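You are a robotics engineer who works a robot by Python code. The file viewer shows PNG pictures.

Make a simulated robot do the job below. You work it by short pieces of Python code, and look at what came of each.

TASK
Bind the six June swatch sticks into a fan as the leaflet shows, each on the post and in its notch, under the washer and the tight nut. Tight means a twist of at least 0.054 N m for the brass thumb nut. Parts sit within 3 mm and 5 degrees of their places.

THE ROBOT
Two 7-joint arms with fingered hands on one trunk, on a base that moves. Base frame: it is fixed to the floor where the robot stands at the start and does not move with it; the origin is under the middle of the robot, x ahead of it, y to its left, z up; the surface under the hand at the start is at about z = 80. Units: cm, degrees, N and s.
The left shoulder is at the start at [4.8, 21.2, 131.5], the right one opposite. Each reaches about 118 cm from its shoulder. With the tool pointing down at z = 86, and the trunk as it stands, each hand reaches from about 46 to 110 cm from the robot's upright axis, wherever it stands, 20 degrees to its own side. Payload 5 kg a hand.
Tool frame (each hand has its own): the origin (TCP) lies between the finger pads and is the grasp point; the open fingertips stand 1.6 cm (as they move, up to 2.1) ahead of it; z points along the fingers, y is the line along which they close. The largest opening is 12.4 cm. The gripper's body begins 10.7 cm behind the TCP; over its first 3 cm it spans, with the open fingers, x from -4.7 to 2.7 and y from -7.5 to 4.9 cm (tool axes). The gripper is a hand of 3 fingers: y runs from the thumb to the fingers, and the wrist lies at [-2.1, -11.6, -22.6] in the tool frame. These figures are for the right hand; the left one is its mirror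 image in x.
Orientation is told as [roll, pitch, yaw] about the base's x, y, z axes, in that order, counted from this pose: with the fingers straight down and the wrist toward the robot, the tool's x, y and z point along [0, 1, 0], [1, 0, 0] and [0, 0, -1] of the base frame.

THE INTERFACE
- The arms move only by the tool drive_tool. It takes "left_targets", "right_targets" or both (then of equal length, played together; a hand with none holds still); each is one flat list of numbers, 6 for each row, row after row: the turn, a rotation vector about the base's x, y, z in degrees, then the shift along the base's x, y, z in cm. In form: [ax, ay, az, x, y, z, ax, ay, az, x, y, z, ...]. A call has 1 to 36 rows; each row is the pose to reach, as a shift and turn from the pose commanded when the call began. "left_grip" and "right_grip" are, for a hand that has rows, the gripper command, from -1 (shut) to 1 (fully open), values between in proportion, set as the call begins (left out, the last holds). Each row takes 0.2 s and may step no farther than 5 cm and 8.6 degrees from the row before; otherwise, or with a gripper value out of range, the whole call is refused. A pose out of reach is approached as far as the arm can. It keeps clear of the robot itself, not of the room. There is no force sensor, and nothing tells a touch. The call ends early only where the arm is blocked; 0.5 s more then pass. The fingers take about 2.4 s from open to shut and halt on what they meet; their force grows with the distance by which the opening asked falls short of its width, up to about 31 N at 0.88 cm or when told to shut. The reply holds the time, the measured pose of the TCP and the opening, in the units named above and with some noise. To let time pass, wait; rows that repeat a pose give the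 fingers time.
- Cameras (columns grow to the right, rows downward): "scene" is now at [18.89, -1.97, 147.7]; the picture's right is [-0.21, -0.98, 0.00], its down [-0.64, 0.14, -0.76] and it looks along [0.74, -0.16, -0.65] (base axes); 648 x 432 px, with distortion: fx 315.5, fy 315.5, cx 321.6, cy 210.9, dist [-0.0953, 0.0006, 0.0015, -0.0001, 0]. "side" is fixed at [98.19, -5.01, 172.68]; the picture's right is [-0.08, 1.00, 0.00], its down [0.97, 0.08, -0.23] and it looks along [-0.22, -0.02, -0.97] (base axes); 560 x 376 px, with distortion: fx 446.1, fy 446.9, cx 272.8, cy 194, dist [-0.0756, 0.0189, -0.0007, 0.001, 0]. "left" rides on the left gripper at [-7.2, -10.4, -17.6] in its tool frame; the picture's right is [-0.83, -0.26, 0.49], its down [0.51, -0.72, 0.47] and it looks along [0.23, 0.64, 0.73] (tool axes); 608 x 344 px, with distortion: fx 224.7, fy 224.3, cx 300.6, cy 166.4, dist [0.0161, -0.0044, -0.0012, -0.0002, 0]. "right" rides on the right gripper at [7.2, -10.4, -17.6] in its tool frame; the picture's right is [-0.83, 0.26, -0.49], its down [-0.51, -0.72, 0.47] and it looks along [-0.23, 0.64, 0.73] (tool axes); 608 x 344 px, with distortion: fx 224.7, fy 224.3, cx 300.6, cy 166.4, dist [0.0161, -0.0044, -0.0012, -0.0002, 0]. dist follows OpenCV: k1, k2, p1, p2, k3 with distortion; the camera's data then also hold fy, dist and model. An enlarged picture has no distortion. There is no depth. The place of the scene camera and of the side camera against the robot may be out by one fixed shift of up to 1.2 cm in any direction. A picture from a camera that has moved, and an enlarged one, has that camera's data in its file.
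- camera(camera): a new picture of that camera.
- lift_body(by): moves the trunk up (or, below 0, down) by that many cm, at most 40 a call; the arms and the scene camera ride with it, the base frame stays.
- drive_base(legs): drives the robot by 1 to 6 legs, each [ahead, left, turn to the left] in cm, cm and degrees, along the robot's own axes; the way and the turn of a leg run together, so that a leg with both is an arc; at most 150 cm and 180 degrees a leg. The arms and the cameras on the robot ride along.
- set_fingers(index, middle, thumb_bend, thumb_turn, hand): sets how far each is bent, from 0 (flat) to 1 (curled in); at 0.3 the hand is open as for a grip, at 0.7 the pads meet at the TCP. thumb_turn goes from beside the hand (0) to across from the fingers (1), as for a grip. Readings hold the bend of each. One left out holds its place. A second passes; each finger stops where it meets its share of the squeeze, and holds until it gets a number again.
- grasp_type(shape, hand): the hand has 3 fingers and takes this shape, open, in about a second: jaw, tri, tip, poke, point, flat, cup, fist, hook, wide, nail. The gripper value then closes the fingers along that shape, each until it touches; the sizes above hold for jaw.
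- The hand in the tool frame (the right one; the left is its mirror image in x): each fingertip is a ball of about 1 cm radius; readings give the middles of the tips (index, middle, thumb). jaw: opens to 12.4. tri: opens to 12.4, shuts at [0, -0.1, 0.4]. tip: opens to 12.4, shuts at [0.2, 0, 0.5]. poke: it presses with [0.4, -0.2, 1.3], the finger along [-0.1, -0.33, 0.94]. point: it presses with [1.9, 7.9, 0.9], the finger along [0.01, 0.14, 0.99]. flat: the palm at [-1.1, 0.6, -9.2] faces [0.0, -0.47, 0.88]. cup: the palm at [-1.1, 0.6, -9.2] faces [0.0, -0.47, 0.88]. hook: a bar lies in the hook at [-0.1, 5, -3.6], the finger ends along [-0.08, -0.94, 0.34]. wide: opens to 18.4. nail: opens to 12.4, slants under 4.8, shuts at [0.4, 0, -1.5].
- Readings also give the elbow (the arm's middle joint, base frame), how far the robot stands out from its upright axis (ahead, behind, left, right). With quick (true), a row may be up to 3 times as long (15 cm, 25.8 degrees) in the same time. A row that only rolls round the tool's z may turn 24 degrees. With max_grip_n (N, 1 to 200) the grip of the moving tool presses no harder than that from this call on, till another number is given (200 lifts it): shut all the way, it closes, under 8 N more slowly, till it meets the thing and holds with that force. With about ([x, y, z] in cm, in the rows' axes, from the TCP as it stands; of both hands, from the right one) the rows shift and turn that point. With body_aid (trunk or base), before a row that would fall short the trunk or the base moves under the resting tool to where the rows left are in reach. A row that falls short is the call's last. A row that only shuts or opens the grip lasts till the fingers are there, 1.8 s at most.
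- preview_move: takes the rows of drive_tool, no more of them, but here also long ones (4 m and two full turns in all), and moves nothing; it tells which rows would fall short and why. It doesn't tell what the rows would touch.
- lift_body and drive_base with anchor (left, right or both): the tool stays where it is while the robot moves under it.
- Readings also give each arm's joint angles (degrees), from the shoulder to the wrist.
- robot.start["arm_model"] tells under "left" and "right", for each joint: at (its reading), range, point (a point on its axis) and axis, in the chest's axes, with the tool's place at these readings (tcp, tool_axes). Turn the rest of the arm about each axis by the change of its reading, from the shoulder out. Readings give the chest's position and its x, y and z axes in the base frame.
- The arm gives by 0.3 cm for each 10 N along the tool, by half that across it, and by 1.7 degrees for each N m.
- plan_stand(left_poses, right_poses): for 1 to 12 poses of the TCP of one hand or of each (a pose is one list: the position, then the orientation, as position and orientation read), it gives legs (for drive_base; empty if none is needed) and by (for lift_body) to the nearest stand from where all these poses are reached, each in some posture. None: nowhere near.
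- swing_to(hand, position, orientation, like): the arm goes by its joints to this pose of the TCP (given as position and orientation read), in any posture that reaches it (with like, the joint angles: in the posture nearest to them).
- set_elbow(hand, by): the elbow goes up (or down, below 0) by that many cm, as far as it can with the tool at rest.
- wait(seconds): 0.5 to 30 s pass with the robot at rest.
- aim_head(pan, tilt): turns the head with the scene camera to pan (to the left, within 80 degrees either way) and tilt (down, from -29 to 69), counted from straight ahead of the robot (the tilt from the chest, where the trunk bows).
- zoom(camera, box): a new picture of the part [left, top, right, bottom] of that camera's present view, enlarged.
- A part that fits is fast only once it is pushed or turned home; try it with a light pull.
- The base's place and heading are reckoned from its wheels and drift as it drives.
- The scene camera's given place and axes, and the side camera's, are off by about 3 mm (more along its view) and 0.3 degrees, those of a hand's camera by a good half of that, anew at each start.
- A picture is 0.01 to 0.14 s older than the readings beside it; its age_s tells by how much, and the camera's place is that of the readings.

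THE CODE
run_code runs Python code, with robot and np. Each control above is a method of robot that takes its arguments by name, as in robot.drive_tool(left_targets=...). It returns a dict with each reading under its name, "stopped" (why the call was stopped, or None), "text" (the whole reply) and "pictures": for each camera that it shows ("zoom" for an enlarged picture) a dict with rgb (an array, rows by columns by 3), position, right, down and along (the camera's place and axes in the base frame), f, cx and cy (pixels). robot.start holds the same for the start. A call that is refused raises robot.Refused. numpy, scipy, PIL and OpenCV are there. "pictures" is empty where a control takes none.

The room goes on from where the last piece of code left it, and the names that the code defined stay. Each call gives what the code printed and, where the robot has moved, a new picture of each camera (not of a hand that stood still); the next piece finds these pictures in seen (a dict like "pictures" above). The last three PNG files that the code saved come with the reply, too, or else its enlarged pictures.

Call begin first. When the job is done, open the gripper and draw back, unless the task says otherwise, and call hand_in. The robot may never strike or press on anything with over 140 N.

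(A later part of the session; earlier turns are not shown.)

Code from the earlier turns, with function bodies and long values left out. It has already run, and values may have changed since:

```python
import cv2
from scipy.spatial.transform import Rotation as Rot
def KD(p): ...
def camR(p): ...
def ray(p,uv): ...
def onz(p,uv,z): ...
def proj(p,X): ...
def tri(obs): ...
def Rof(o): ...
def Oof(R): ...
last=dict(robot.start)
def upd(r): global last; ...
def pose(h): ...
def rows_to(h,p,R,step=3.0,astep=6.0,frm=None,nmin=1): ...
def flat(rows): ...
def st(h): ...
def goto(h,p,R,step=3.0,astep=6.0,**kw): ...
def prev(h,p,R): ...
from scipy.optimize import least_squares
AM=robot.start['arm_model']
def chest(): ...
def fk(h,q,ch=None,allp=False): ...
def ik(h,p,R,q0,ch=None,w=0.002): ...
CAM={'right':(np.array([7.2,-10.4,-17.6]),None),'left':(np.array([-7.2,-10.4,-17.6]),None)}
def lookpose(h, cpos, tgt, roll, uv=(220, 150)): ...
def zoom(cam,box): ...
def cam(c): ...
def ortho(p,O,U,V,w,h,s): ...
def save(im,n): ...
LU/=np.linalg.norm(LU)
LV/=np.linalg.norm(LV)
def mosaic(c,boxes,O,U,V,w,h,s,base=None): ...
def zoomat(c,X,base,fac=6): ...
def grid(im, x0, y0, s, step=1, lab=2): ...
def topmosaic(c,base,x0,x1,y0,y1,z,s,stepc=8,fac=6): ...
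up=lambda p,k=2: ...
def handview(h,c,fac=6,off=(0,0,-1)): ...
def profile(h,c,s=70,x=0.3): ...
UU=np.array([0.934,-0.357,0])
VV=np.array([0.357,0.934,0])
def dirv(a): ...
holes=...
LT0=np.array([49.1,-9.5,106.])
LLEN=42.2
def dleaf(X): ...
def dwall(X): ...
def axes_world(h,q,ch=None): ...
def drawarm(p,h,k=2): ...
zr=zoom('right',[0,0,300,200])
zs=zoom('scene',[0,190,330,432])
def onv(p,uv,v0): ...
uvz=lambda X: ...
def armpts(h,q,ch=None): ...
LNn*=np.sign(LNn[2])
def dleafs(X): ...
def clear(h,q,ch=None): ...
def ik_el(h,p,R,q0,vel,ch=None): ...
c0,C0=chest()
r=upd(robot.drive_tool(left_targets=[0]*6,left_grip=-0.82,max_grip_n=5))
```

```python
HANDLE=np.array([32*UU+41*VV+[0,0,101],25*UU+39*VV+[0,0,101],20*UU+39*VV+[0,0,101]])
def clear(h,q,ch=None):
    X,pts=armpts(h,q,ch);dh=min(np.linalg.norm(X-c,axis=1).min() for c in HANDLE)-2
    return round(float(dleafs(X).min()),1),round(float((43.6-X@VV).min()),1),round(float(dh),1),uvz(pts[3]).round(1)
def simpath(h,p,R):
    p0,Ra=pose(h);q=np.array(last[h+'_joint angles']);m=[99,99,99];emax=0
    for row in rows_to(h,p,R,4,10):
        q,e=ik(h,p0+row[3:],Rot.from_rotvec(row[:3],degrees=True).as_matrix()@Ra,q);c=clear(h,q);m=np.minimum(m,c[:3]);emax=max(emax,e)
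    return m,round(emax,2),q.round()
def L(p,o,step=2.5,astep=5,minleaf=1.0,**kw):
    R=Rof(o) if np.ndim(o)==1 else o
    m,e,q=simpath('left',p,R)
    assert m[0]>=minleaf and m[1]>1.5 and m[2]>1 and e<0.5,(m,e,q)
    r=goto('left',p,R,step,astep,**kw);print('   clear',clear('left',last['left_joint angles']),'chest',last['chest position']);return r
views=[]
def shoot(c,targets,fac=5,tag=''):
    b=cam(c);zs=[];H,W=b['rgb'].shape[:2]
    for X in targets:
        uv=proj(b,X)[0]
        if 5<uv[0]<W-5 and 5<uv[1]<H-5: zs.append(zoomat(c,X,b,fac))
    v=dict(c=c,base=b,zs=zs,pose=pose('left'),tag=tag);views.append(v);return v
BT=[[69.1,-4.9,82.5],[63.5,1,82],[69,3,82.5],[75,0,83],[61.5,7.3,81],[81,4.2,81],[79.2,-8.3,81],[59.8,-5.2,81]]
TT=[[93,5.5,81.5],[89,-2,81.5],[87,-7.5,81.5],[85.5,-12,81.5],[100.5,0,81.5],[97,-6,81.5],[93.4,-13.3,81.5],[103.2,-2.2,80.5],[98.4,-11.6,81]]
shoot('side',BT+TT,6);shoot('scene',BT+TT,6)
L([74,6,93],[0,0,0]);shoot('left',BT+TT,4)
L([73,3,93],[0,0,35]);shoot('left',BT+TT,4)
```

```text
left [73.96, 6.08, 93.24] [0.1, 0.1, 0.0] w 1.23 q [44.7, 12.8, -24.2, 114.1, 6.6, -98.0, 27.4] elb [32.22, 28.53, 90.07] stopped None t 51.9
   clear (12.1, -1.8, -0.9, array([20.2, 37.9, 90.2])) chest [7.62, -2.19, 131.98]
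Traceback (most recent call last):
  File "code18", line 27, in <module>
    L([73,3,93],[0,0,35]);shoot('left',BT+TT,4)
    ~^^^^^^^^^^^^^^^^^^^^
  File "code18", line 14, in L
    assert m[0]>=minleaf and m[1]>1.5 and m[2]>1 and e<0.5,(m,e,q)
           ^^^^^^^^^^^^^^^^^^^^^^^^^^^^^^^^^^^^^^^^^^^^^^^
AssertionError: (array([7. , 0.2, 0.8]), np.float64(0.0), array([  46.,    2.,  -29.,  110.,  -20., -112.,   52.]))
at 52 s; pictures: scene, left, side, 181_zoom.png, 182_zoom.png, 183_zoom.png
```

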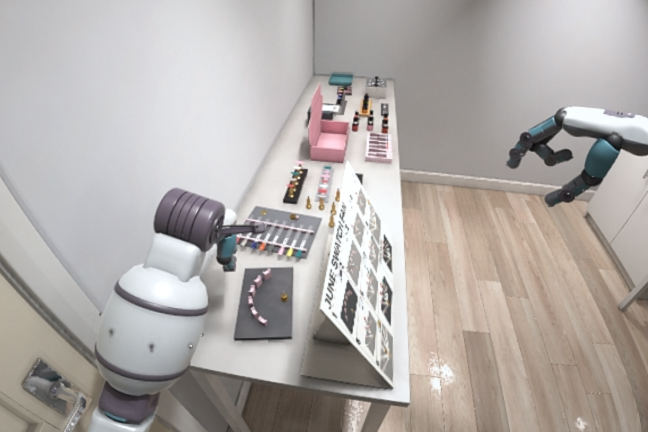

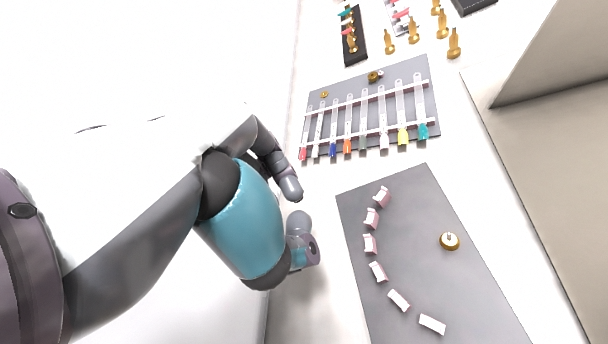

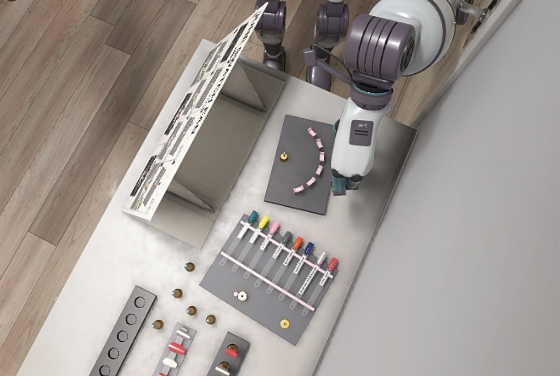

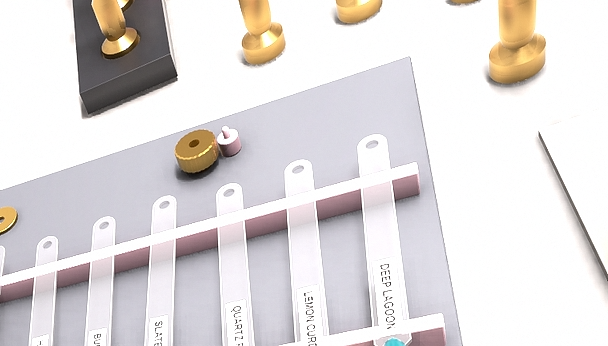

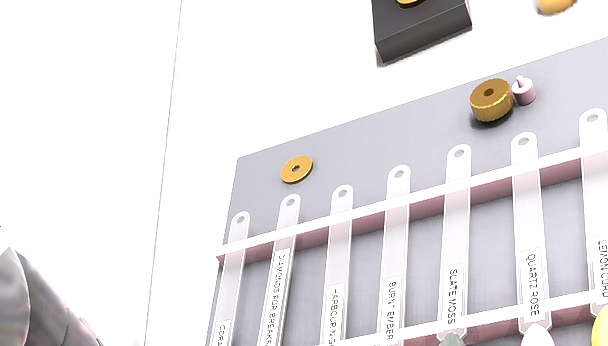

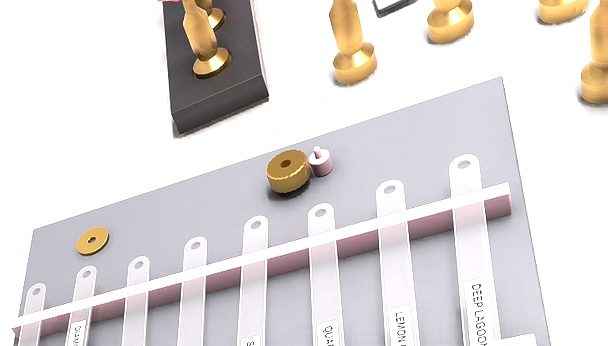

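```python
r=upd(robot.set_elbow(hand='left',by=-3));st('left');print(clear('left',last['left_joint angles']))
r=upd(robot.drive_base(legs=[[-3.3,-12.5,0]],anchor='left'));st('left');print(clear('left',last['left_joint angles']),last['robot x, y, heading'],uvz(chest()[0]))
r=upd(robot.aim_head(pan=35,tilt=50))
```

```text
left [74.01, 5.93, 93.28] [-0.2, 0.2, 0.0] w 1.23 q [39.5, -2.9, -11.5, 114.2, -6.0, -97.9, 9.5] elb [29.15, 15.64, 87.55] stopped None t 53.1
(12.1, 7.4, 7.0, array([21.6, 25.2, 87.6]))
left [73.94, 5.62, 93.28] [0.0, 0.0, 0.0] w 1.23 q [41.8, 4.4, -1.3, 110.8, 4.0, -95.8, 2.8] elb [27.88, 9.85, 88.34] stopped None t 56.8
(10.4, 8.5, 9.2, array([22.4, 18.9, 88.5])) [1.49, -14.97, 0.1] [  9.58 -12.49 131.94]
at 58 s; pictures: scene, right, left, side
```

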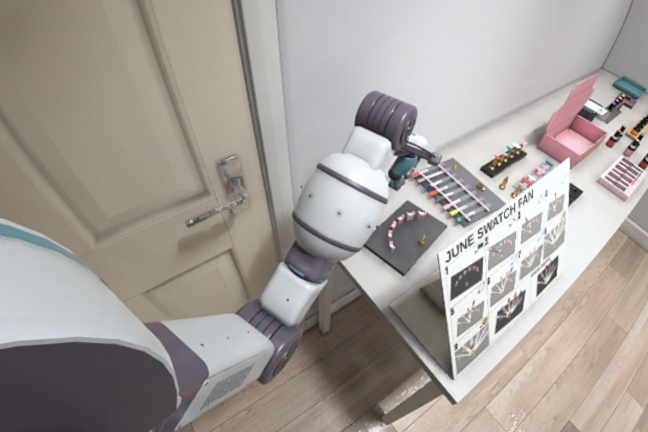

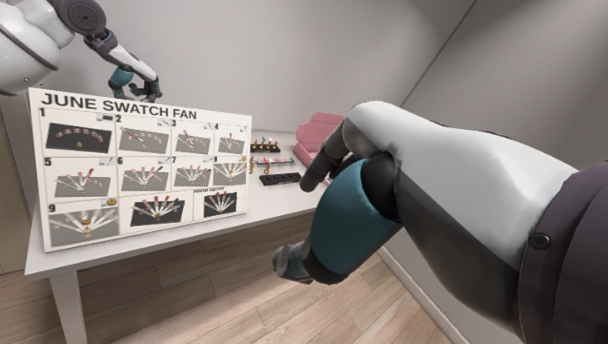

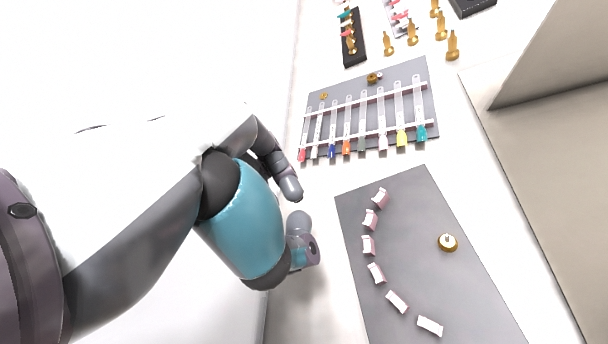

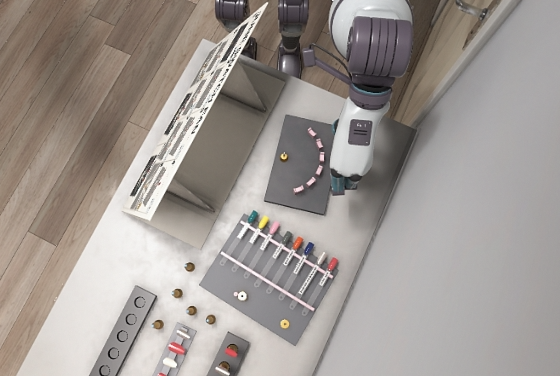

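```python
for vel in (17,25):
    print('vel',vel);q=np.array(last['left_joint angles'])
    for n in ['coral','diam','ember','slate','quartz']:
        x,y=holes[n];p=np.array([x,y,81.3])+5.3*dirv(153);q,e=ik_el('left',p,Rof([0,0,63]),q,vel);print(' ',n,q.round(),round(e,2),clear('left',q))
    q=np.array(last['left_joint angles'])
    for th in [137,115,71,27,-20]:
        p=np.array([69.15,-4.9,82.0])+5.3*dirv(th);q,e=ik_el('left',p,Rof([0,0,th-90]),q,vel);print(' ',th,q.round(),round(e,2),clear('left',q))
    for yaw in (-117,):
      for n in ['teal','quartz']:
        x,y=holes[n];p=np.array([x,y,81.3])+5.3*dirv(153);q,e=ik_el('left',p,Rof([0,0,yaw]),q,vel);print(' B',n,q.round(),round(e,2),clear('left',q))
r=upd(robot.aim_head(pan=10,tilt=42))
views.clear()
shoot('side',BT+TT,6);shoot('scene',BT+TT,6);shoot('left',BT+TT,4)
L([73,3,93],[0,0,30]);shoot('left',BT+TT,4)
save(np.zeros((8,8,3)),'a.png')
```

```text
vel 17
  coral [ 70.  -6.  -6.  45. -34. -83.  72.] 0.0 (5.2, 10.1, 17.4, array([ 41.8,  17. , 103.5]))
  diam [ 69.  -5. -12.  47. -30. -86.  75.] 0.0 (5.2, 12.8, 17.0, array([ 41.2,  17. , 102.7]))
  ember [ 66.  -4. -22.  53. -23. -92.  80.] 0.0 (2.8, 17.6, 16.3, array([ 40. ,  17. , 101.1]))
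  slate [ 66.  -3. -27.  54. -20. -95.  83.] 0.0 (1.3, 19.1, 16.3, array([ 39.9,  17. , 101. ]))
  quartz [ 66.  -3. -31.  57. -17. -97.  85.] 0.0 (-0.4, 19.1, 16.1, array([ 39.4,  17. , 100.5]))
  137 [  33.    7.  -24.  111.  -24. -106.   61.] 0.0 (-1.3, 19.1, 18.2, array([15.3, 17. , 85.6]))
  115 [ 30.   7. -17. 113. -14. -93.  39.] 0.0 (2.7, 18.6, 15.7, array([13.1, 17. , 85.1]))
  71 [ 33.   5.  -5. 107.  14. -83. -11.] 0.0 (9.5, 11.0, 10.2, array([15.7, 17. , 85.7]))
  27 [ 44.   1.   2.  91.  33. -96. -56.] 0.0 (13.1, 4.5, 11.7, array([24.6, 17. , 89. ]))
  -20 [  55.    2.   -6.   73.   44. -113.  -91.] 0.0 (12.2, 6.1, 13.1, array([32.1, 19.8, 94.4]))
 B teal [  89.   -4.  -32.    9.   64.  -89. -112.] 0.61 (8.0, 8.1, 24.0, array([ 48.2,  19.3, 117.1]))
 B quartz [  89.   -1.  -31.    9.   63.  -90. -115.] 1.85 (10.2, 3.1, 21.8, array([ 47.5,  21.9, 117.4]))
vel 25
  coral [ 74.   6. -38.  45.  -3. -87.  85.] 0.0 (10.5, 9.1, 11.3, array([ 40.8,  25. , 106. ]))
  diam [ 74.   6. -43.  47.   0. -90.  88.] 0.0 (8.9, 10.6, 11.1, array([ 40.7,  25. , 105.9]))
  ember [ 74.   7. -50.  53.   5. -95.  94.] 0.0 (4.5, 11.1, 10.7, array([ 40.4,  25. , 105.4]))
  slate [ 75.   7. -55.  54.   9. -96.  97.] 0.0 (2.0, 11.1, 11.3, array([ 40.8,  25. , 106. ]))
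  quartz [ 76.   7. -59.  57.  12. -98. 100.] 0.0 (-0.3, 11.1, 11.2, array([ 40.8,  25. , 106. ]))
  137 [  38.   16.  -33.  111.  -14. -109.   72.] 0.0 (-1.4, 11.1, 11.3, array([16. , 25. , 88.1]))
  115 [ 34.  17. -26. 113.  -7. -95.  50.] 0.0 (2.8, 11.1, 10.9, array([12.9, 25. , 87.4]))
  71 [ 35.  16. -14. 107.  21. -80.   1.] 0.0 (9.5, 8.9, 6.6, array([13.7, 25. , 87.5]))
  27 [ 44.  12. -10.  91.  45. -89. -46.] 0.0 (15.8, 4.5, 7.5, array([21.7, 25. , 90.1]))
  -20 [  57.    9.  -16.   73.   56. -107.  -85.] 0.0 (14.2, 6.1, 8.2, array([30.8, 25. , 95.4]))
 B teal [  90.   -3.  -50.    9.   82.  -88. -112.] 0.61 (8.0, 8.1, 23.8, array([ 48.2,  19.4, 117.1]))
 B quartz [  90.    0.  -49.    9.   81.  -88. -115.] 1.85 (10.2, 3.1, 21.7, array([ 47.5,  22. , 117.4]))
left [73.13, 2.94, 93.06] [-0.1, -0.1, 30.0] w 1.23 q [44.8, 12.4, -19.0, 110.8, -7.7, -105.1, 43.5] elb [29.28, 15.08, 90.41] stopped None t 61.3
   clear (6.8, 11.4, 8.7, array([22.1, 24.7, 90.2])) chest [4.5, -15.06, 131.92]
at 61 s; pictures: scene, left, side, a.png
```

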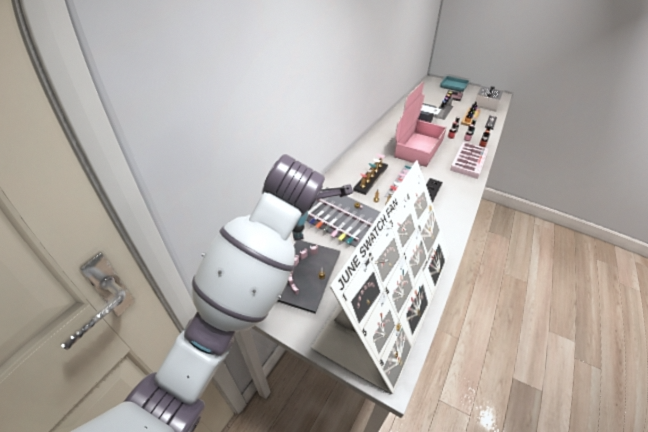

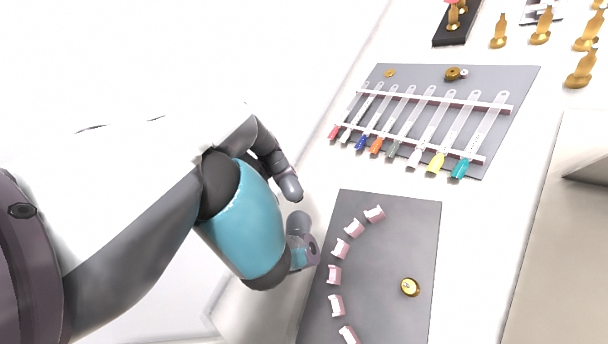

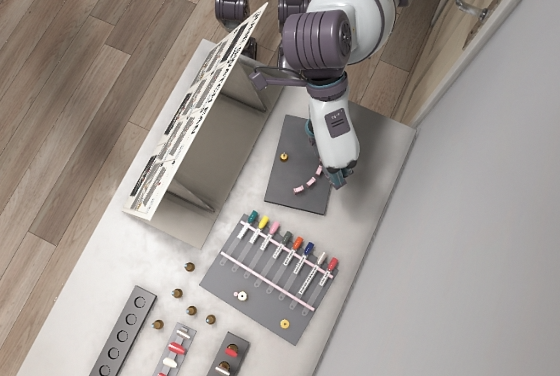

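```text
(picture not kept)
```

```python
L([70,1,89],[0,0,10]);shoot('left',BT,4)
L([75,-1,90],[0,0,-35]);shoot('left',BT,4)
L([84,0,92],[0,0,5]);shoot('left',BT+TT,4)
L([93,0,91],[0,0,35]);shoot('left',TT,4)
L([95,2,88],[0,0,63]);shoot('left',TT,4)
save(np.zeros((8,8,3)),'a.png')
```

```text
left [69.93, 0.92, 89.03] [0.1, -0.1, 9.7] w 1.23 q [38.8, 17.5, -20.1, 114.8, 4.2, -94.6, 32.5] elb [24.88, 19.5, 89.0] stopped None t 62.7
   clear (3.8, 9.2, 7.3, array([16.2, 26.9, 88.9])) chest [4.48, -15.05, 131.93]
Traceback (most recent call last):
  File "code21", line 3, in <module>
    L([75,-1,90],[0,0,-35]);shoot('left',BT,4)
    ~^^^^^^^^^^^^^^^^^^^^^^
  File "code18", line 14, in L
    assert m[0]>=minleaf and m[1]>1.5 and m[2]>1 and e<0.5,(m,e,q)
           ^^^^^^^^^^^^^^^^^^^^^^^^^^^^^^^^^^^^^^^^^^^^^^^
AssertionError: (array([ 4.7,  2.7, -0.2]), np.float64(0.0), array([ 48.,  24., -21., 103.,  39., -82.,  -6.]))
at 63 s; pictures: scene, left, side, 268_zoom.png, 269_zoom.png, 270_zoom.png
```

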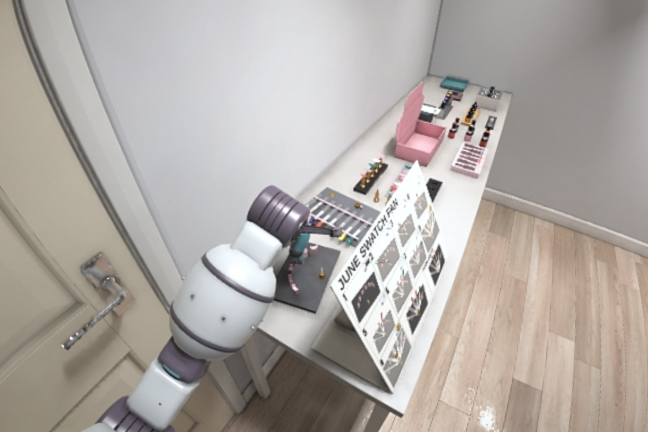

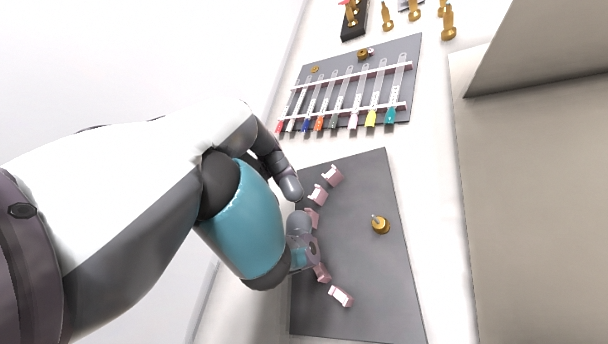

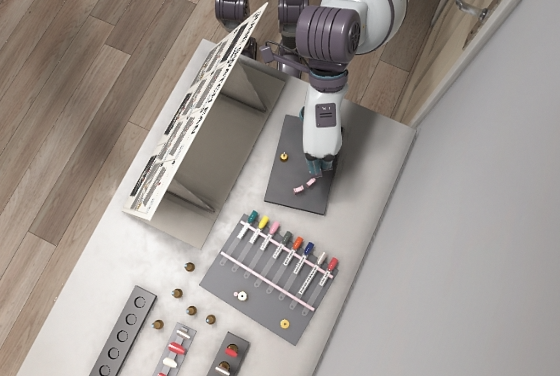

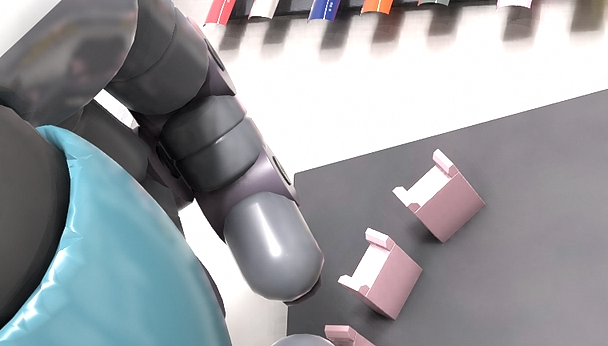

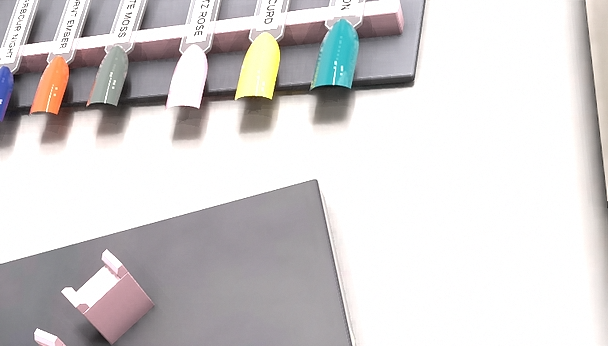

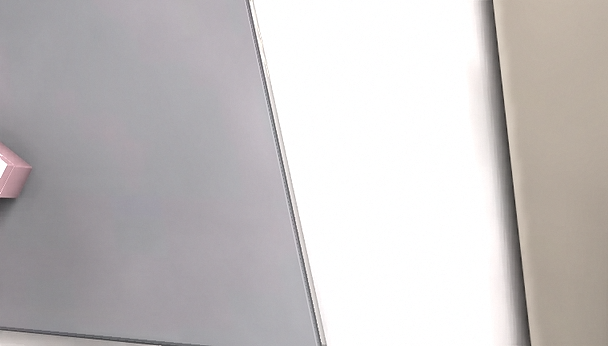

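```python
def elbow_to(v):
    P,R=pose('left');q0=np.array(last['left_joint angles']);P,R=fk('left',q0)
    q,e=ik_el('left',P,R,q0,v);dz=fk('left',q,None,True)[2][3][2]-fk('left',q0,None,True)[2][3][2]
    if abs(dz)>0.4: upd(robot.set_elbow(hand='left',by=float(np.clip(dz,-8,8))))
    print('   elbow',round(dz,1),uvz(np.array(last['left_elbow'])))
def LL(p,o,vmax=24,vset=18,minleaf=1.0,step=2.5,astep=5,**kw):
    R=Rof(o) if np.ndim(o)==1 else o;p=np.array(p,float)
    p0,Ra=pose('left');rows=rows_to('left',p,R,8,20)
    for row in rows:
        if np.array(last['left_elbow'])@VV>vmax: elbow_to(vset)
        pp=p0+row[3:];RR=Rot.from_rotvec(row[:3],degrees=True).as_matrix()@Ra
        m,e,q=simpath('left',pp,RR)
        assert m[0]>=minleaf and m[1]>1.5 and m[2]>1.5 and e<0.5,(m,e,q)
        r=upd(robot.drive_tool(left_targets=flat(rows_to('left',pp,RR,step,astep)),**kw))
        assert not r['stopped'],r['text']
    st('left');print('   clear',clear('left',last['left_joint angles']),'chest',last['chest position']);return r
LL([75,-1,90],[0,0,-35]);shoot('left',BT,4)
LL([84,0,92],[0,0,5]);shoot('left',BT+TT,4)
LL([93,0,91],[0,0,35]);shoot('left',TT,4)
LL([95,2,88],[0,0,63]);shoot('left',TT,4)
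save(np.zeros((8,8,3)),'a.png')
```

```text
elbow -2.5 [17.34 18.69 86.6 ]
   elbow -1.9 [20.87 20.3  88.3 ]
left [74.94, -0.97, 89.91] [-0.1, 0.0, -34.7] w 1.23 q [44.7, 13.7, -10.6, 102.6, 31.7, -88.6, -15.5] elb [29.38, 16.71, 90.52] stopped None t 68.0
   clear (10.8, 6.3, 6.0, array([21.4, 26.1, 90.4])) chest [4.42, -15.11, 131.83]
   elbow -1.5 [22.8  22.57 89.87]
   elbow -1.6 [25.24 20.83 90.35]
left [84.04, -0.11, 91.95] [0.0, 0.0, 5.2] w 1.23 q [53.6, 11.5, -18.3, 93.6, 7.0, -88.3, 23.0] elb [35.51, 14.49, 94.28] stopped None t 72.6
   clear (9.1, 8.8, 6.9, array([28.1, 26.2, 94.1])) chest [4.51, -15.18, 131.93]
   elbow -1.7 [29.08 21.29 92.78]
   elbow -1.3 [32.72 21.29 95.41]
left [93.17, 0.01, 90.99] [0.4, 0.2, 34.8] w 1.23 q [65.5, 5.8, -23.7, 71.2, -7.9, -89.8, 50.8] elb [42.98, 9.66, 100.35] stopped None t 76.7
   clear (8.9, 10.7, 8.5, array([ 36.7,  24.2, 100.4])) chest [4.54, -15.08, 131.93]
   elbow -1.5 [37.38 20.47 99.16]
left [94.92, 2.06, 87.99] [0.3, -0.4, 63.3] w 1.23 q [70.6, -0.9, -19.3, 54.2, -22.3, -94.5, 73.8] elb [45.64, 4.08, 103.58] stopped None t 79.7
   clear (6.9, 12.3, 14.4, array([ 41.2,  20.2, 103.8])) chest [4.54, -15.08, 131.97]
at 80 s; pictures: scene, left, side, a.png
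```

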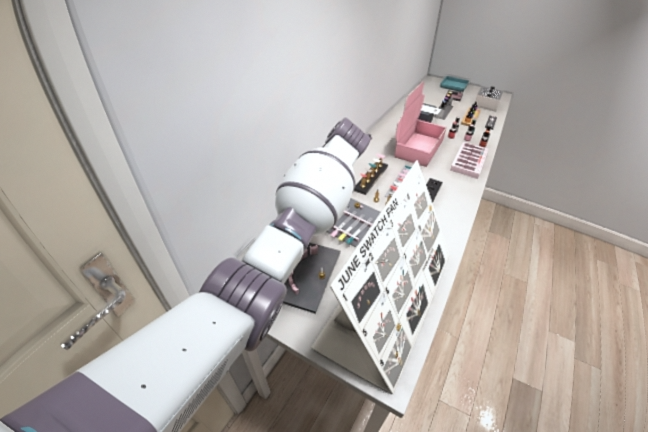

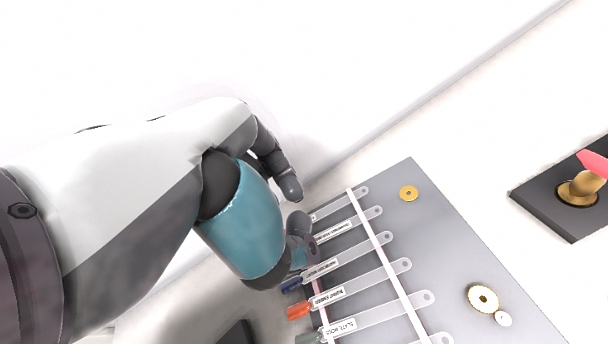

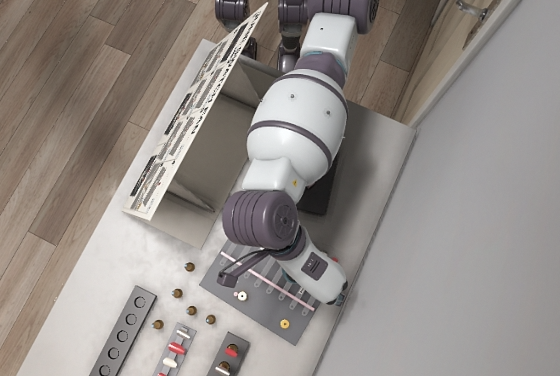

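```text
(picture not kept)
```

```python
def bestzoom(v,X,marg=20):
    best=None
    for z in v['zs']:
        uv=proj(z,X)[0];H,W=z['rgb'].shape[:2];m=min(uv[0],uv[1],W-uv[0],H-uv[1])
        if m>marg and (best is None or m>best[0]): best=(m,z)
    return None if best is None else best[1]
def patch(z,X,size=3,s=40):
    im,m=ortho(z,np.array(X)+[-size/2,size/2,0],[1,0,0],[0,-1,0],size,size,s);return im
F={'post':[68.9,-4.9,82.2],'bc1':[61.45,7.35,80.9],'bc2':[80.9,4.2,80.9],'bc3':[78.9,-8.35,80.9],'washer':[103.3,-2.2,80.5],'nut':[98.5,-11.15,81.4],'hd':[99.8,-1.1,81.5],'he':[97.1,-5.9,81.5],'hq':[94.45,-10.72,81.5],'lab':[90.1,-2.3,81.5],'tc':[107.3,0.1,80.3]}
rows=[]
for v in views:
    row=[]
    for n,X in F.items():
        z=bestzoom(v,X);im=np.zeros((120,120,3),np.uint8) if z is None else patch(z,X).copy()
        cv2.drawMarker(im,(60,60),(255,0,0),cv2.MARKER_CROSS,8);im[0]=0;im[:,0]=0;row.append(im)
    rows.append(np.hstack(row))
save(np.vstack(rows),'a.png');print([v['c'] for v in views])
```

```text
['side', 'scene', 'left', 'left', 'left', 'left', 'left', 'left', 'left']
at 80 s; pictures: a.png
```

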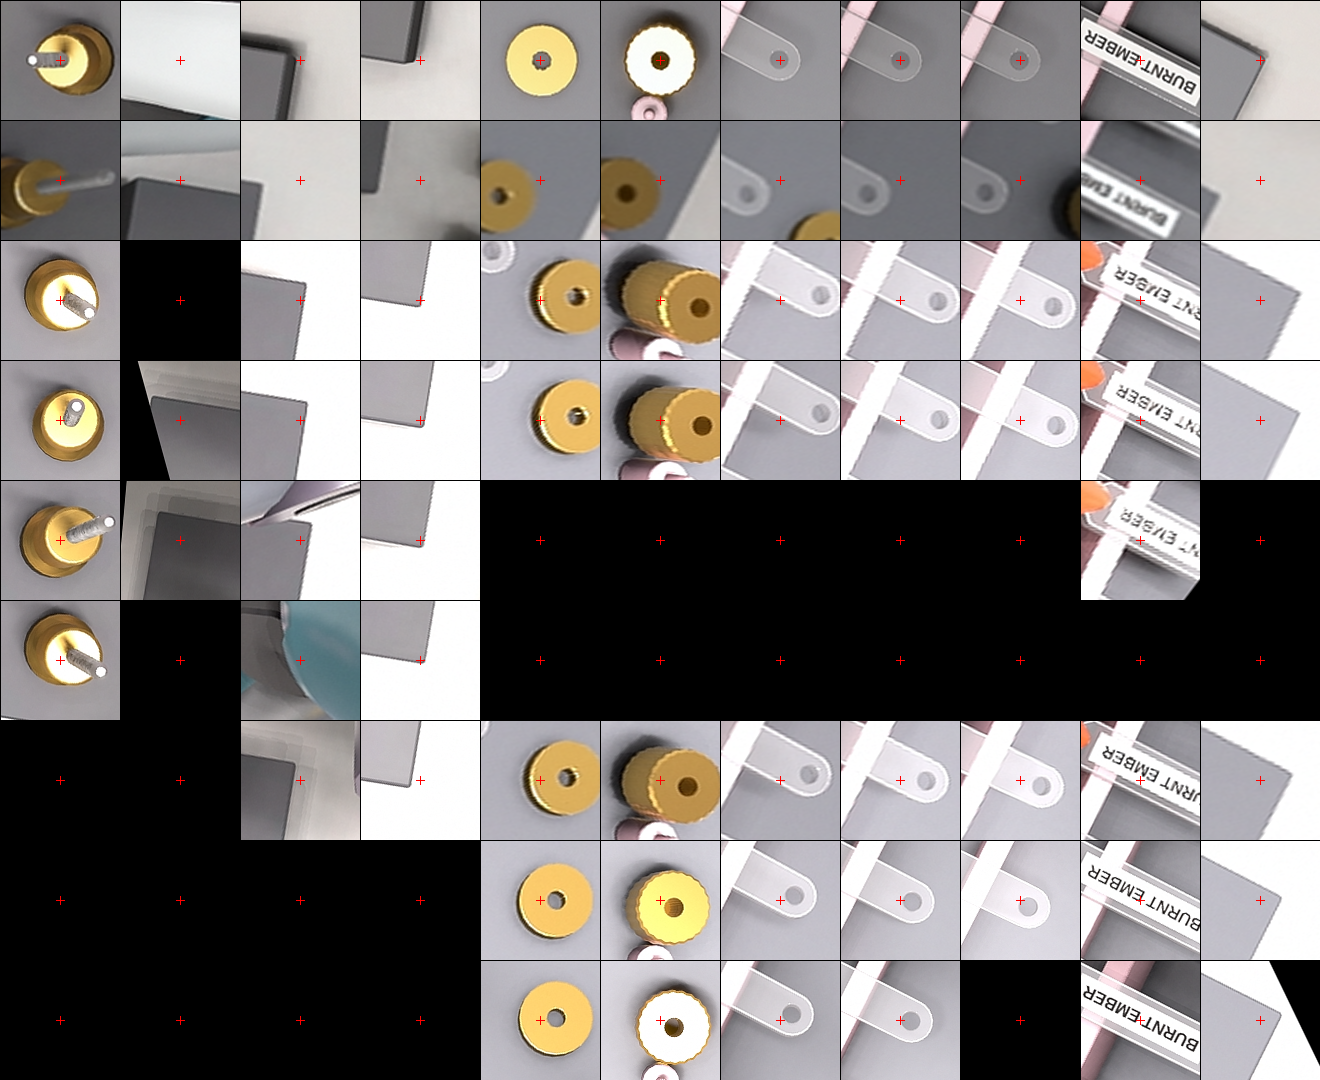

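```python
pix={0:dict(post=(32,60),bc2=(293,55),bc3=(409,62),washer=(542,61),nut=(660,61),hd=(779,60),he=(900,60),hq=(1020,60),tc=(1267,60)),
1:dict(post=(109,177),bc1=(135,179),bc2=(261,183),bc3=(377,192),washer=(499,196),nut=(625,193),hd=(747,195),he=(867,194),hq=(986,192),tc=(1220,192)),
2:dict(post=(90,313),bc2=(306,284),bc3=(421,306),washer=(577,296),nut=(700,307),hd=(821,295),he=(939,301),hq=(1055,306),tc=(1301,293)),
3:dict(post=(77,406),bc1=(152,397),bc2=(307,403),bc3=(424,427),washer=(578,415),nut=(702,426),hd=(821,413),he=(940,419),hq=(1057,425),tc=(1301,412)),
4:dict(post=(109,522),bc1=(157,513),bc2=(311,523),bc3=(424,547)),
5:dict(post=(101,672),bc3=(424,661)),
6:dict(bc2=(295,764),bc3=(411,786),washer=(567,777),nut=(688,786),hd=(809,774),he=(926,780),hq=(1041,786),tc=(1292,775)),
7:dict(washer=(556,900),nut=(674,907),hd=(794,895),he=(912,901),hq=(1028,906),tc=(1281,898)),
8:dict(washer=(556,1018),nut=(674,1027),hd=(791,1014),he=(911,1020),tc=(1281,1015))}
names=list(F);OBS=[]
for i,d in pix.items():
    for n,(u,v) in d.items():
        j=names.index(n);X=np.array(F[n])+[(u-120*j-60)/40,-(v-120*i-60)/40,0];z=bestzoom(views[i],F[n])
        OBS.append((i,n,z,proj(z,X)[0]))
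def applyd(p,d,world=False):
    Rc=camR(p);q=dict(p);Rn=Rc@Rot.from_rotvec(d[3:],degrees=True).as_matrix()
    q['position']=np.array(p['position'])+(d[:3] if world else Rc@d[:3]);q['right'],q['down'],q['along']=Rn.T;return q
used=[n for n in names if n!='lab']
def res(x,verbose=False):
    D={'left':x[:6],'side':x[6:12],'scene':x[12:18]};P=x[18:18+3*len(used)].reshape(-1,3);V=x[18+3*len(used):].reshape(-1,6);r=[]
    for i,n,z,uv in OBS:
        c=views[i]['c'];zz=applyd(z,D[c]+(V[i] if c=='left' else 0),c!='left');o,v=ray(zz,uv);e=P[used.index(n)]-o;e=e-v*(v@e);r+=list(e/0.025)
        if verbose and np.linalg.norm(e)>0.05: print(i,n,e)
    r+=list(x[:3]/0.2)+list(x[3:6]/0.2)+list(x[6:9]/1)+list(x[9:12]/0.3)+list(x[12:15]/1)+list(x[15:18]/0.3)+list((V/[.03,.03,.03,.05,.05,.05]).ravel())
    return np.array(r)
x0=np.r_[np.zeros(18),np.array([F[n] for n in used]).ravel(),np.zeros(6*len(views))]
sol=least_squares(res,x0);x=sol.x;res(x,True)
cov=np.linalg.inv(sol.jac.T@sol.jac);sd=np.sqrt(np.diag(cov))
print('left',x[:6],sd[:6]);print('side',x[6:12]);print('scene',x[12:18]);PF=dict(zip(used,x[18:18+3*len(used)].reshape(-1,3)))
for n in used: print(n,PF[n],sd[18+3*used.index(n):][:3])
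print(x[18+3*len(used):].reshape(-1,6),sol.cost,len(OBS))
DC={'left':x[:6].copy(),'side':x[6:12].copy(),'scene':x[12:18].copy(),'right':np.zeros(6)}
```

```text
1 tc [-0.   -0.05 -0.01]
left [-0.19 -0.12  0.26 -0.04  0.15  0.1 ] [0.11 0.11 0.15 0.1  0.1  0.1 ]
side [0.56 0.06 0.7  0.2  0.06 0.03]
scene [ 0.7   0.58  0.58  0.14  0.12 -0.26]
post [69.21 -4.75 85.28] [0.05 0.05 0.21]
bc1 [61.11  7.68 81.72] [0.05 0.06 0.22]
bc2 [80.9   4.5  81.48] [0.04 0.04 0.21]
bc3 [78.81 -8.29 81.5 ] [0.05 0.05 0.21]
washer [103.58  -2.11  80.98] [0.06 0.06 0.22]
nut [ 98.75 -11.07  82.05] [0.06 0.06 0.21]
hd [100.    -1.    82.18] [0.05 0.05 0.21]
he [97.34 -5.8  82.16] [0.05 0.05 0.21]
hq [ 94.66 -10.62  82.18] [0.06 0.06 0.21]
tc [107.7    0.24  80.69] [0.07 0.06 0.22]
[[-0.    0.   -0.   -0.    0.    0.  ]
 [ 0.   -0.   -0.   -0.   -0.   -0.  ]
 [ 0.03 -0.01  0.   -0.01  0.05 -0.  ]
 [ 0.01  0.04  0.01 -0.    0.02  0.07]
 [-0.02 -0.02  0.   -0.01 -0.06 -0.05]
 [ 0.02 -0.01 -0.01  0.01  0.03 -0.  ]
 [-0.02  0.01  0.03 -0.04 -0.03  0.  ]
 [-0.03 -0.02  0.01  0.02 -0.05 -0.02]
 [ 0.01  0.   -0.03  0.02  0.05  0.02]] 40.96390136068988 63
at 80 s; pictures: none, as the robot has not moved
```

```python
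n0=len(views)
LL([92,0,93],[0,0,30])
LL([96,-6,92],[0,-30,0]);shoot('left',BT+TT,4)
LL([92,-6,93],[-25,-10,0]);shoot('left',BT+TT,4)
LL([92,-4,93],[15,15,0]);shoot('left',BT+TT,4)
F={n:PF[n] for n in used}
def sheet(vs,F,size=3,s=40):
    rows=[];N=int(size*s)
    for v in vs:
        row=[]
        for n,X in F.items():
            z=bestzoom(v,X);im=np.zeros((N,N,3),np.uint8) if z is None else patch(applyd(z,DC[v['c']],v['c']!='left'),X,size,s).copy()
            cv2.drawMarker(im,(N//2,N//2),(255,0,0),cv2.MARKER_CROSS,8);im[0]=0;im[:,0]=0;row.append(im)
        rows.append(np.hstack(row))
    return np.vstack(rows)
save(sheet(views,F,1.5,80),'a.png')
```

```text
left [91.85, -0.1, 92.96] [-0.2, -0.1, 29.8] w 1.23 q [65.5, 10.1, -27.6, 76.3, -1.1, -90.6, 49.5] elb [42.68, 13.04, 100.47] stopped None t 82.2
   clear (10.3, 8.9, 5.1, array([ 35.2,  27.2, 100.7])) chest [4.48, -15.13, 132.03]
   elbow -2.6 [36.34 21.78 98.65]
   elbow -2.8 [33.44 21.01 95.63]
   elbow -2.9 [30.74 20.9  93.7 ]
left [96.07, -6.04, 92.03] [0.1, -29.8, 0.2] w 1.23 q [54.9, 12.3, -29.0, 83.0, -7.2, -50.1, 35.5] elb [36.01, 14.8, 95.01] stopped None t 88.8
   clear (6.1, 9.6, 6.8, array([28.6, 26.5, 94.7])) chest [4.44, -15.07, 131.96]
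   elbow -2.6 [29.2  20.22 92.53]
   elbow -1.9 [29.55 21.42 92.83]
left [91.91, -5.99, 92.79] [-24.9, -10.0, -0.1] w 1.23 q [55.1, 11.3, -14.9, 82.4, 29.3, -62.6, 20.3] elb [36.65, 14.64, 94.93] stopped None t 93.4
   clear (13.2, 4.9, 6.1, array([28.9, 26.7, 94.9])) chest [4.4, -15.01, 131.87]
   elbow -1.4 [30.   23.29 94.3 ]
   elbow -2.1 [34.06 21.83 97.03]
   elbow -1.7 [ 37.83  21.45 100.2 ]
left [91.9, -3.95, 92.84] [14.8, 14.8, 0.0] w 1.23 q [72.1, 2.0, -23.3, 62.4, 1.8, -93.1, 10.3] elb [46.3, 6.16, 104.71] stopped None t 100.2
   clear (6.8, 12.2, 12.8, array([ 41. ,  22.4, 104.7])) chest [4.43, -15.12, 131.87]
at 100 s; pictures: scene, left, side, a.png
```

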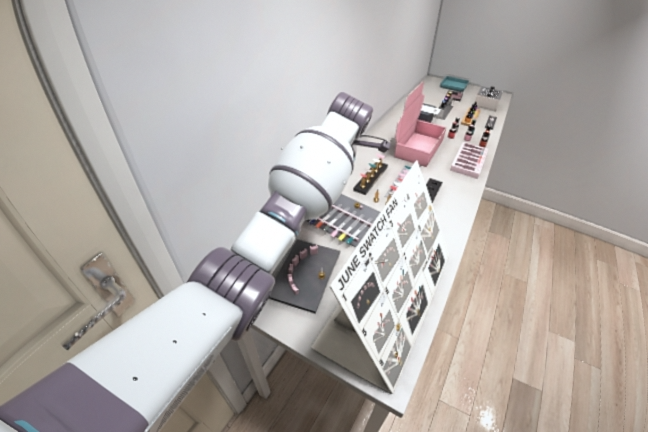

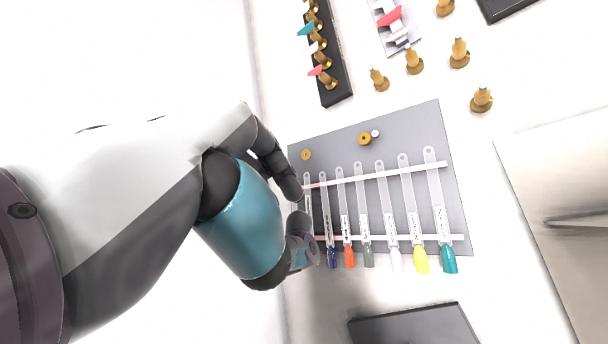

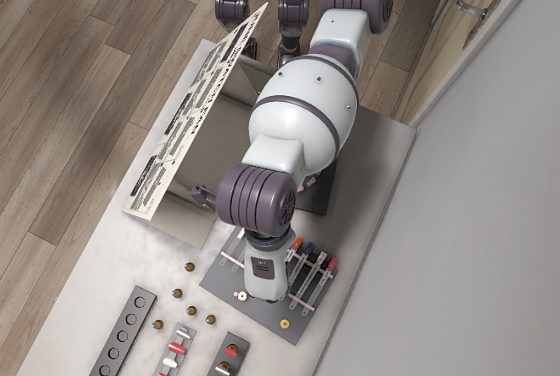

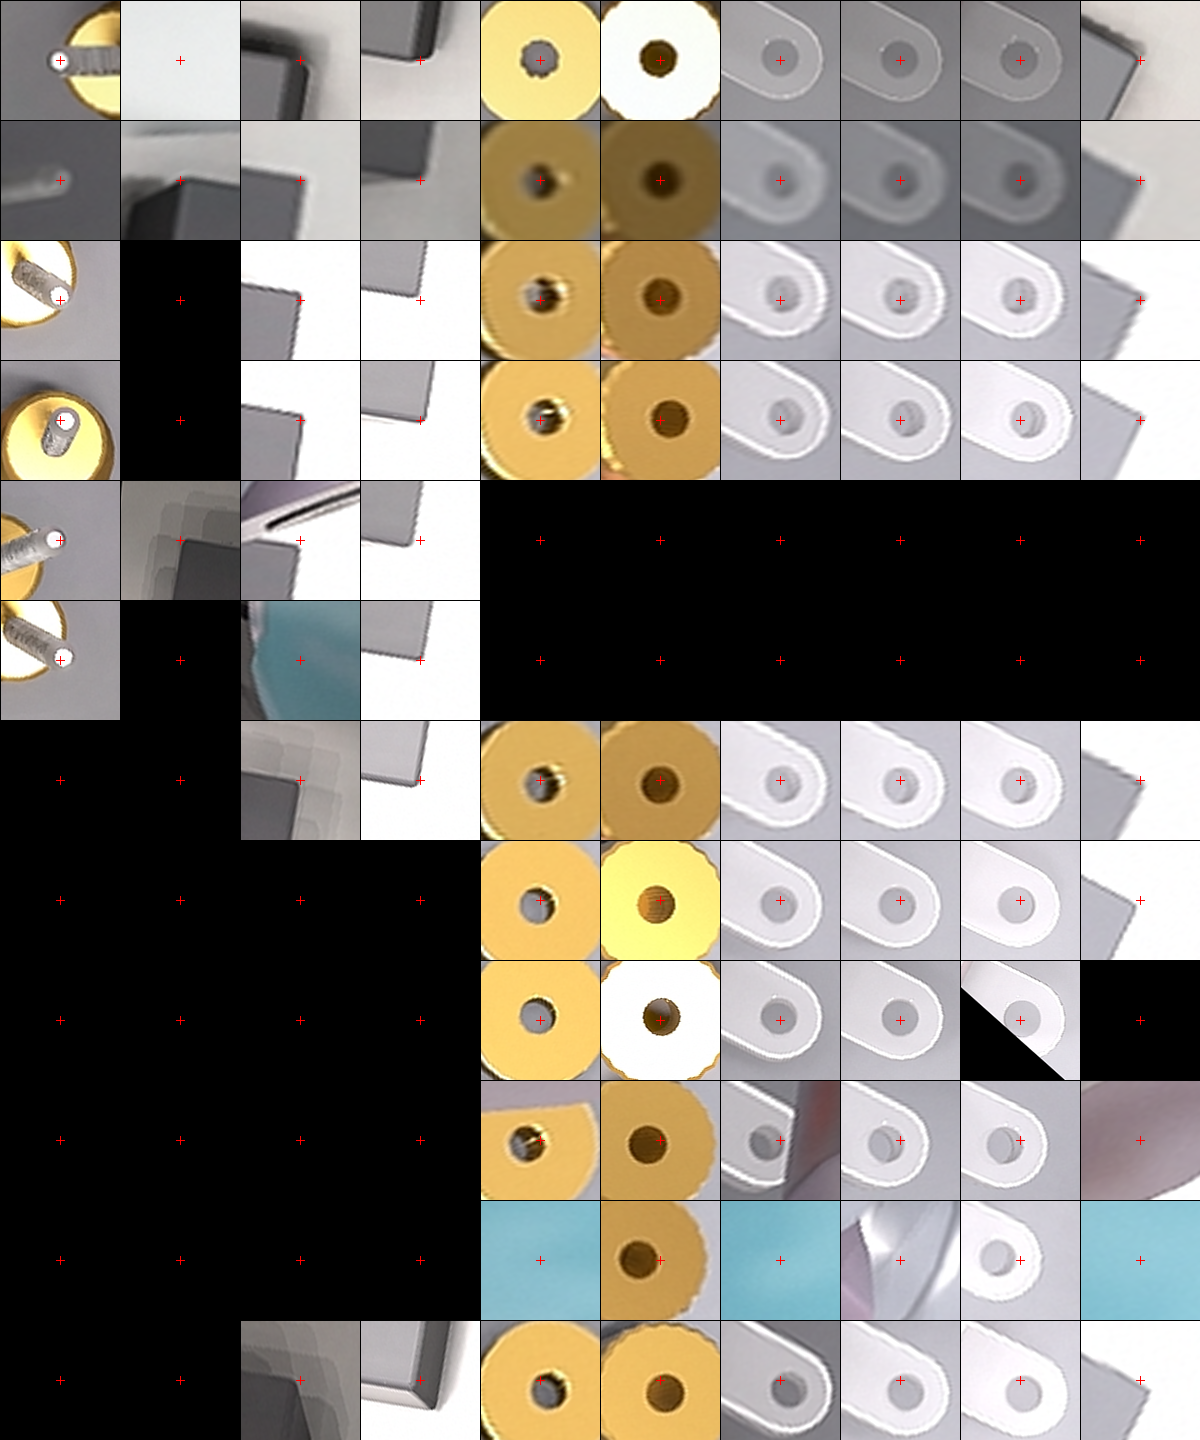

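```python
pix2={0:dict(post=(60,61),bc2=(296,57),bc3=(418,59),washer=(539,59),nut=(658,58),hd=(780,57),he=(899,59),hq=(1019,59),tc=(1139,55)),
1:dict(post=(59,180),bc1=(186,179),bc2=(304,177),bc3=(425,176),washer=(541,181),nut=(660,181),hd=(780,180),he=(901,181),hq=(1020,181),tc=(1144,183)),
2:dict(post=(59,296),bc2=(302,294),bc3=(416,297),washer=(543,297),nut=(660,296),hd=(782,297),he=(902,297),hq=(1020,297),tc=(1144,296)),
3:dict(post=(65,420),bc2=(304,415),bc3=(425,421),washer=(546,417),nut=(670,419),hd=(787,416),he=(906,419),hq=(1028,419),tc=(1144,416)),
4:dict(post=(55,540),bc1=(182,539),bc2=(300,545),bc3=(412,545)),
5:dict(post=(63,657),bc3=(421,659)),
6:dict(bc2=(299,783),bc3=(417,786),washer=(543,784),nut=(659,785),hd=(783,784),he=(901,785),hq=(1018,785),tc=(1142,785)),
7:dict(washer=(537,906),nut=(656,904),hd=(778,905),he=(897,905),hq=(1015,905),tc=(1136,906)),
8:dict(washer=(538,1015),nut=(661,1016),hd=(778,1016),he=(899,1017),hq=(1022,1018)),
9:dict(washer=(528,1143),nut=(648,1144),hd=(766,1143),he=(885,1144),hq=(1005,1144)),
10:dict(nut=(638,1259),hq=(997,1258)),
11:dict(washer=(548,1391),nut=(665,1393),hd=(789,1390),he=(907,1392),hq=(1023,1393),tc=(1150,1391))}
OBS=[]
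for i,d in pix2.items():
    for n,(u,v) in d.items():
        j=used.index(n);X=np.array(F[n])+[(u-120*j-60)/80,-(v-120*i-60)/80,0];z=bestzoom(views[i],F[n]);c=views[i]['c']
        OBS.append((i,n,z,proj(applyd(z,DC[c],c!='left'),X)[0]))
x0=np.r_[x[:18+3*len(used)],np.zeros(6*len(views))]
sol=least_squares(res,x0);x=sol.x;res(x,True)
cov=np.linalg.inv(sol.jac.T@sol.jac);sd=np.sqrt(np.diag(cov))
print('left',x[:6],sd[:6]);print('side',x[6:12]);print('scene',x[12:18]);PF=dict(zip(used,x[18:18+3*len(used)].reshape(-1,3)))
for n in used: print(n,PF[n],sd[18+3*used.index(n):][:3])
print(x[18+3*len(used):].reshape(-1,6),sol.cost,len(OBS))
DC={'left':x[:6].copy(),'side':x[6:12].copy(),'scene':x[12:18].copy(),'right':np.zeros(6)}
for v in views[2:]:
    P,R=v['pose'];print(R.T@(v['base']['position']-P),Rot.from_matrix((R.T@camR(v['base']))@CAM['left'][1].T).as_rotvec(degrees=True))
```

```text
left [-0.06  0.08  0.44  0.06  0.18  0.23] [0.06 0.06 0.05 0.09 0.09 0.08]
side [ 0.24  0.21  0.35  0.05 -0.03  0.28]
scene [ 0.53  0.49  0.39  0.16  0.09 -0.07]
post [69.17 -4.71 84.93] [0.04 0.04 0.09]
bc1 [61.12  7.77 81.44] [0.05 0.07 0.11]
bc2 [80.86  4.52 81.26] [0.04 0.04 0.08]
bc3 [78.72 -8.29 81.23] [0.04 0.04 0.08]
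washer [103.5   -2.18  80.75] [0.05 0.04 0.07]
nut [ 98.65 -11.11  81.8 ] [0.05 0.04 0.07]
hd [99.95 -1.05 81.93] [0.04 0.04 0.07]
he [97.26 -5.85 81.91] [0.04 0.04 0.07]
hq [ 94.57 -10.66  81.9 ] [0.04 0.04 0.07]
tc [107.64   0.16  80.45] [0.06 0.05 0.08]
[[ 0.    0.    0.   -0.   -0.    0.  ]
 [ 0.    0.   -0.    0.    0.   -0.  ]
 [ 0.02 -0.02  0.01  0.    0.04 -0.01]
 [-0.    0.04 -0.    0.01  0.    0.06]
 [-0.03 -0.01  0.   -0.01 -0.07 -0.05]
 [ 0.04 -0.   -0.01 -0.    0.05 -0.01]
 [-0.01  0.01  0.01 -0.02 -0.01  0.02]
 [-0.01 -0.02 -0.    0.02 -0.03 -0.02]
 [ 0.01  0.02 -0.03 -0.01  0.05  0.03]
 [ 0.02  0.   -0.   -0.    0.03 -0.  ]
 [-0.04 -0.05  0.02  0.08 -0.06  0.  ]
 [ 0.    0.03  0.01 -0.06  0.01 -0.01]] 39.38551830676951 75
[ -7.24 -10.4  -17.73] [ 0.02 -0.06 -0.02]
[ -7.26 -10.48 -17.68] [-0.   -0.   -0.02]
[ -7.22 -10.52 -17.54] [ 0.06 -0.09 -0.04]
[ -7.26 -10.35 -17.66] [-0.01 -0.03  0.05]
[ -7.33 -10.42 -17.79] [ 0.06  0.04 -0.06]
[ -7.38 -10.47 -17.63] [ 0.07 -0.02 -0.11]
[ -7.15 -10.35 -17.55] [ 0.06 -0.13  0.11]
[ -7.25 -10.56 -17.72] [ 0.02 -0.18  0.08]
[ -7.26 -10.53 -17.73] [ 0.02 -0.1   0.08]
[ -7.37 -10.46 -17.75] [ 0.06 -0.11  0.05]
at 100 s; pictures: none, as the robot has not moved
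```

```python
CAM['left']=(np.array([-7.26,-10.44,-17.66]),Rot.from_rotvec([0.03,-0.07,0.02],degrees=True).as_matrix()@CAM['left'][1])
def fixp(p,c):
    q=applyd(p,DC[c],c in('side','scene'));q['raw']=p;q['c']=c;return q
def C(c): return fixp(cam(c),c)
def Z(b,X,fac=6): return fixp(zoomat(b['c'],X,b,fac),b['c'])
def toolpose(p):
    raw=p['raw'];R=camR(raw)@CAM['left'][1].T;U,_,V=np.linalg.svd(R);R=U@V;return np.array(raw['position'])-R@CAM['left'][0],R
LL([88,-6,100],[0,-15,-10]);LL([84,-10,114],[0,-30,-21])
upd(robot.drive_tool(right_targets=[0]*6,right_grip=-0.9))
P,R=pose('left');tg=P+R@[0,0,-1]
for roll in (-30,-10,10):
    p,Rr=lookpose('right',tg+R[:,0]*-30,tg,roll,(130,170));q,e=ik('right',p,Rr,np.array(last['right_joint angles']))
    print(roll,uvz(p),Oof(Rr),q.round(),e,clear('right',q))
```

```text
elbow -3.5 [36.11 21.17 97.95]
left [87.93, -6.35, 99.94] [0.0, -15.2, -10.0] w 1.23 q [56.2, 11.7, -20.9, 96.5, 12.8, -75.3, 14.3] elb [37.41, 14.49, 95.63] stopped None t 104.1
   clear (8.9, 9.3, 6.5, array([29.5, 26.8, 95.5])) chest [4.49, -15.08, 131.96]
   elbow -2.1 [30.87 21.59 93.91]
   elbow -2.6 [31.24 20.01 93.96]
left [84.12, -9.86, 114.03] [0.4, -30.2, -20.8] w 1.23 q [57.5, 12.3, -18.4, 109.6, 20.2, -73.0, 8.5] elb [38.04, 15.16, 96.28] stopped None t 108.6
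   clear (10.8, 8.4, 5.7, array([29.9, 27.7, 96.3])) chest [4.41, -15.11, 132.01]
-30 [ 94.86   7.68 117.62] [  5.97 -68.14  45.45] [ 56.  12.  -0.  83.  95. -50. -61.] 0.001787307823445163 (18.1, 50.7, 62.2, array([ 51.1, -29.7,  95.9]))
-10 [ 95.02   7.7  112.91] [ 39.22 -55.17  15.88] [ 55.  17.  -7.  83.  93. -43. -38.] 0.007415955488230683 (18.1, 50.7, 64.2, array([ 51.2, -33.8,  96. ]))
10 [ 93.56   7.71 108.44] [ 54.24 -37.94   4.88] [-64. 137.  53.  84.  83.  33.  53.] 0.0028807080125179576 (16.9, 50.7, 68.5, array([ 64.3, -46.9, 133.3]))
at 110 s; pictures: scene, right, left, side
```

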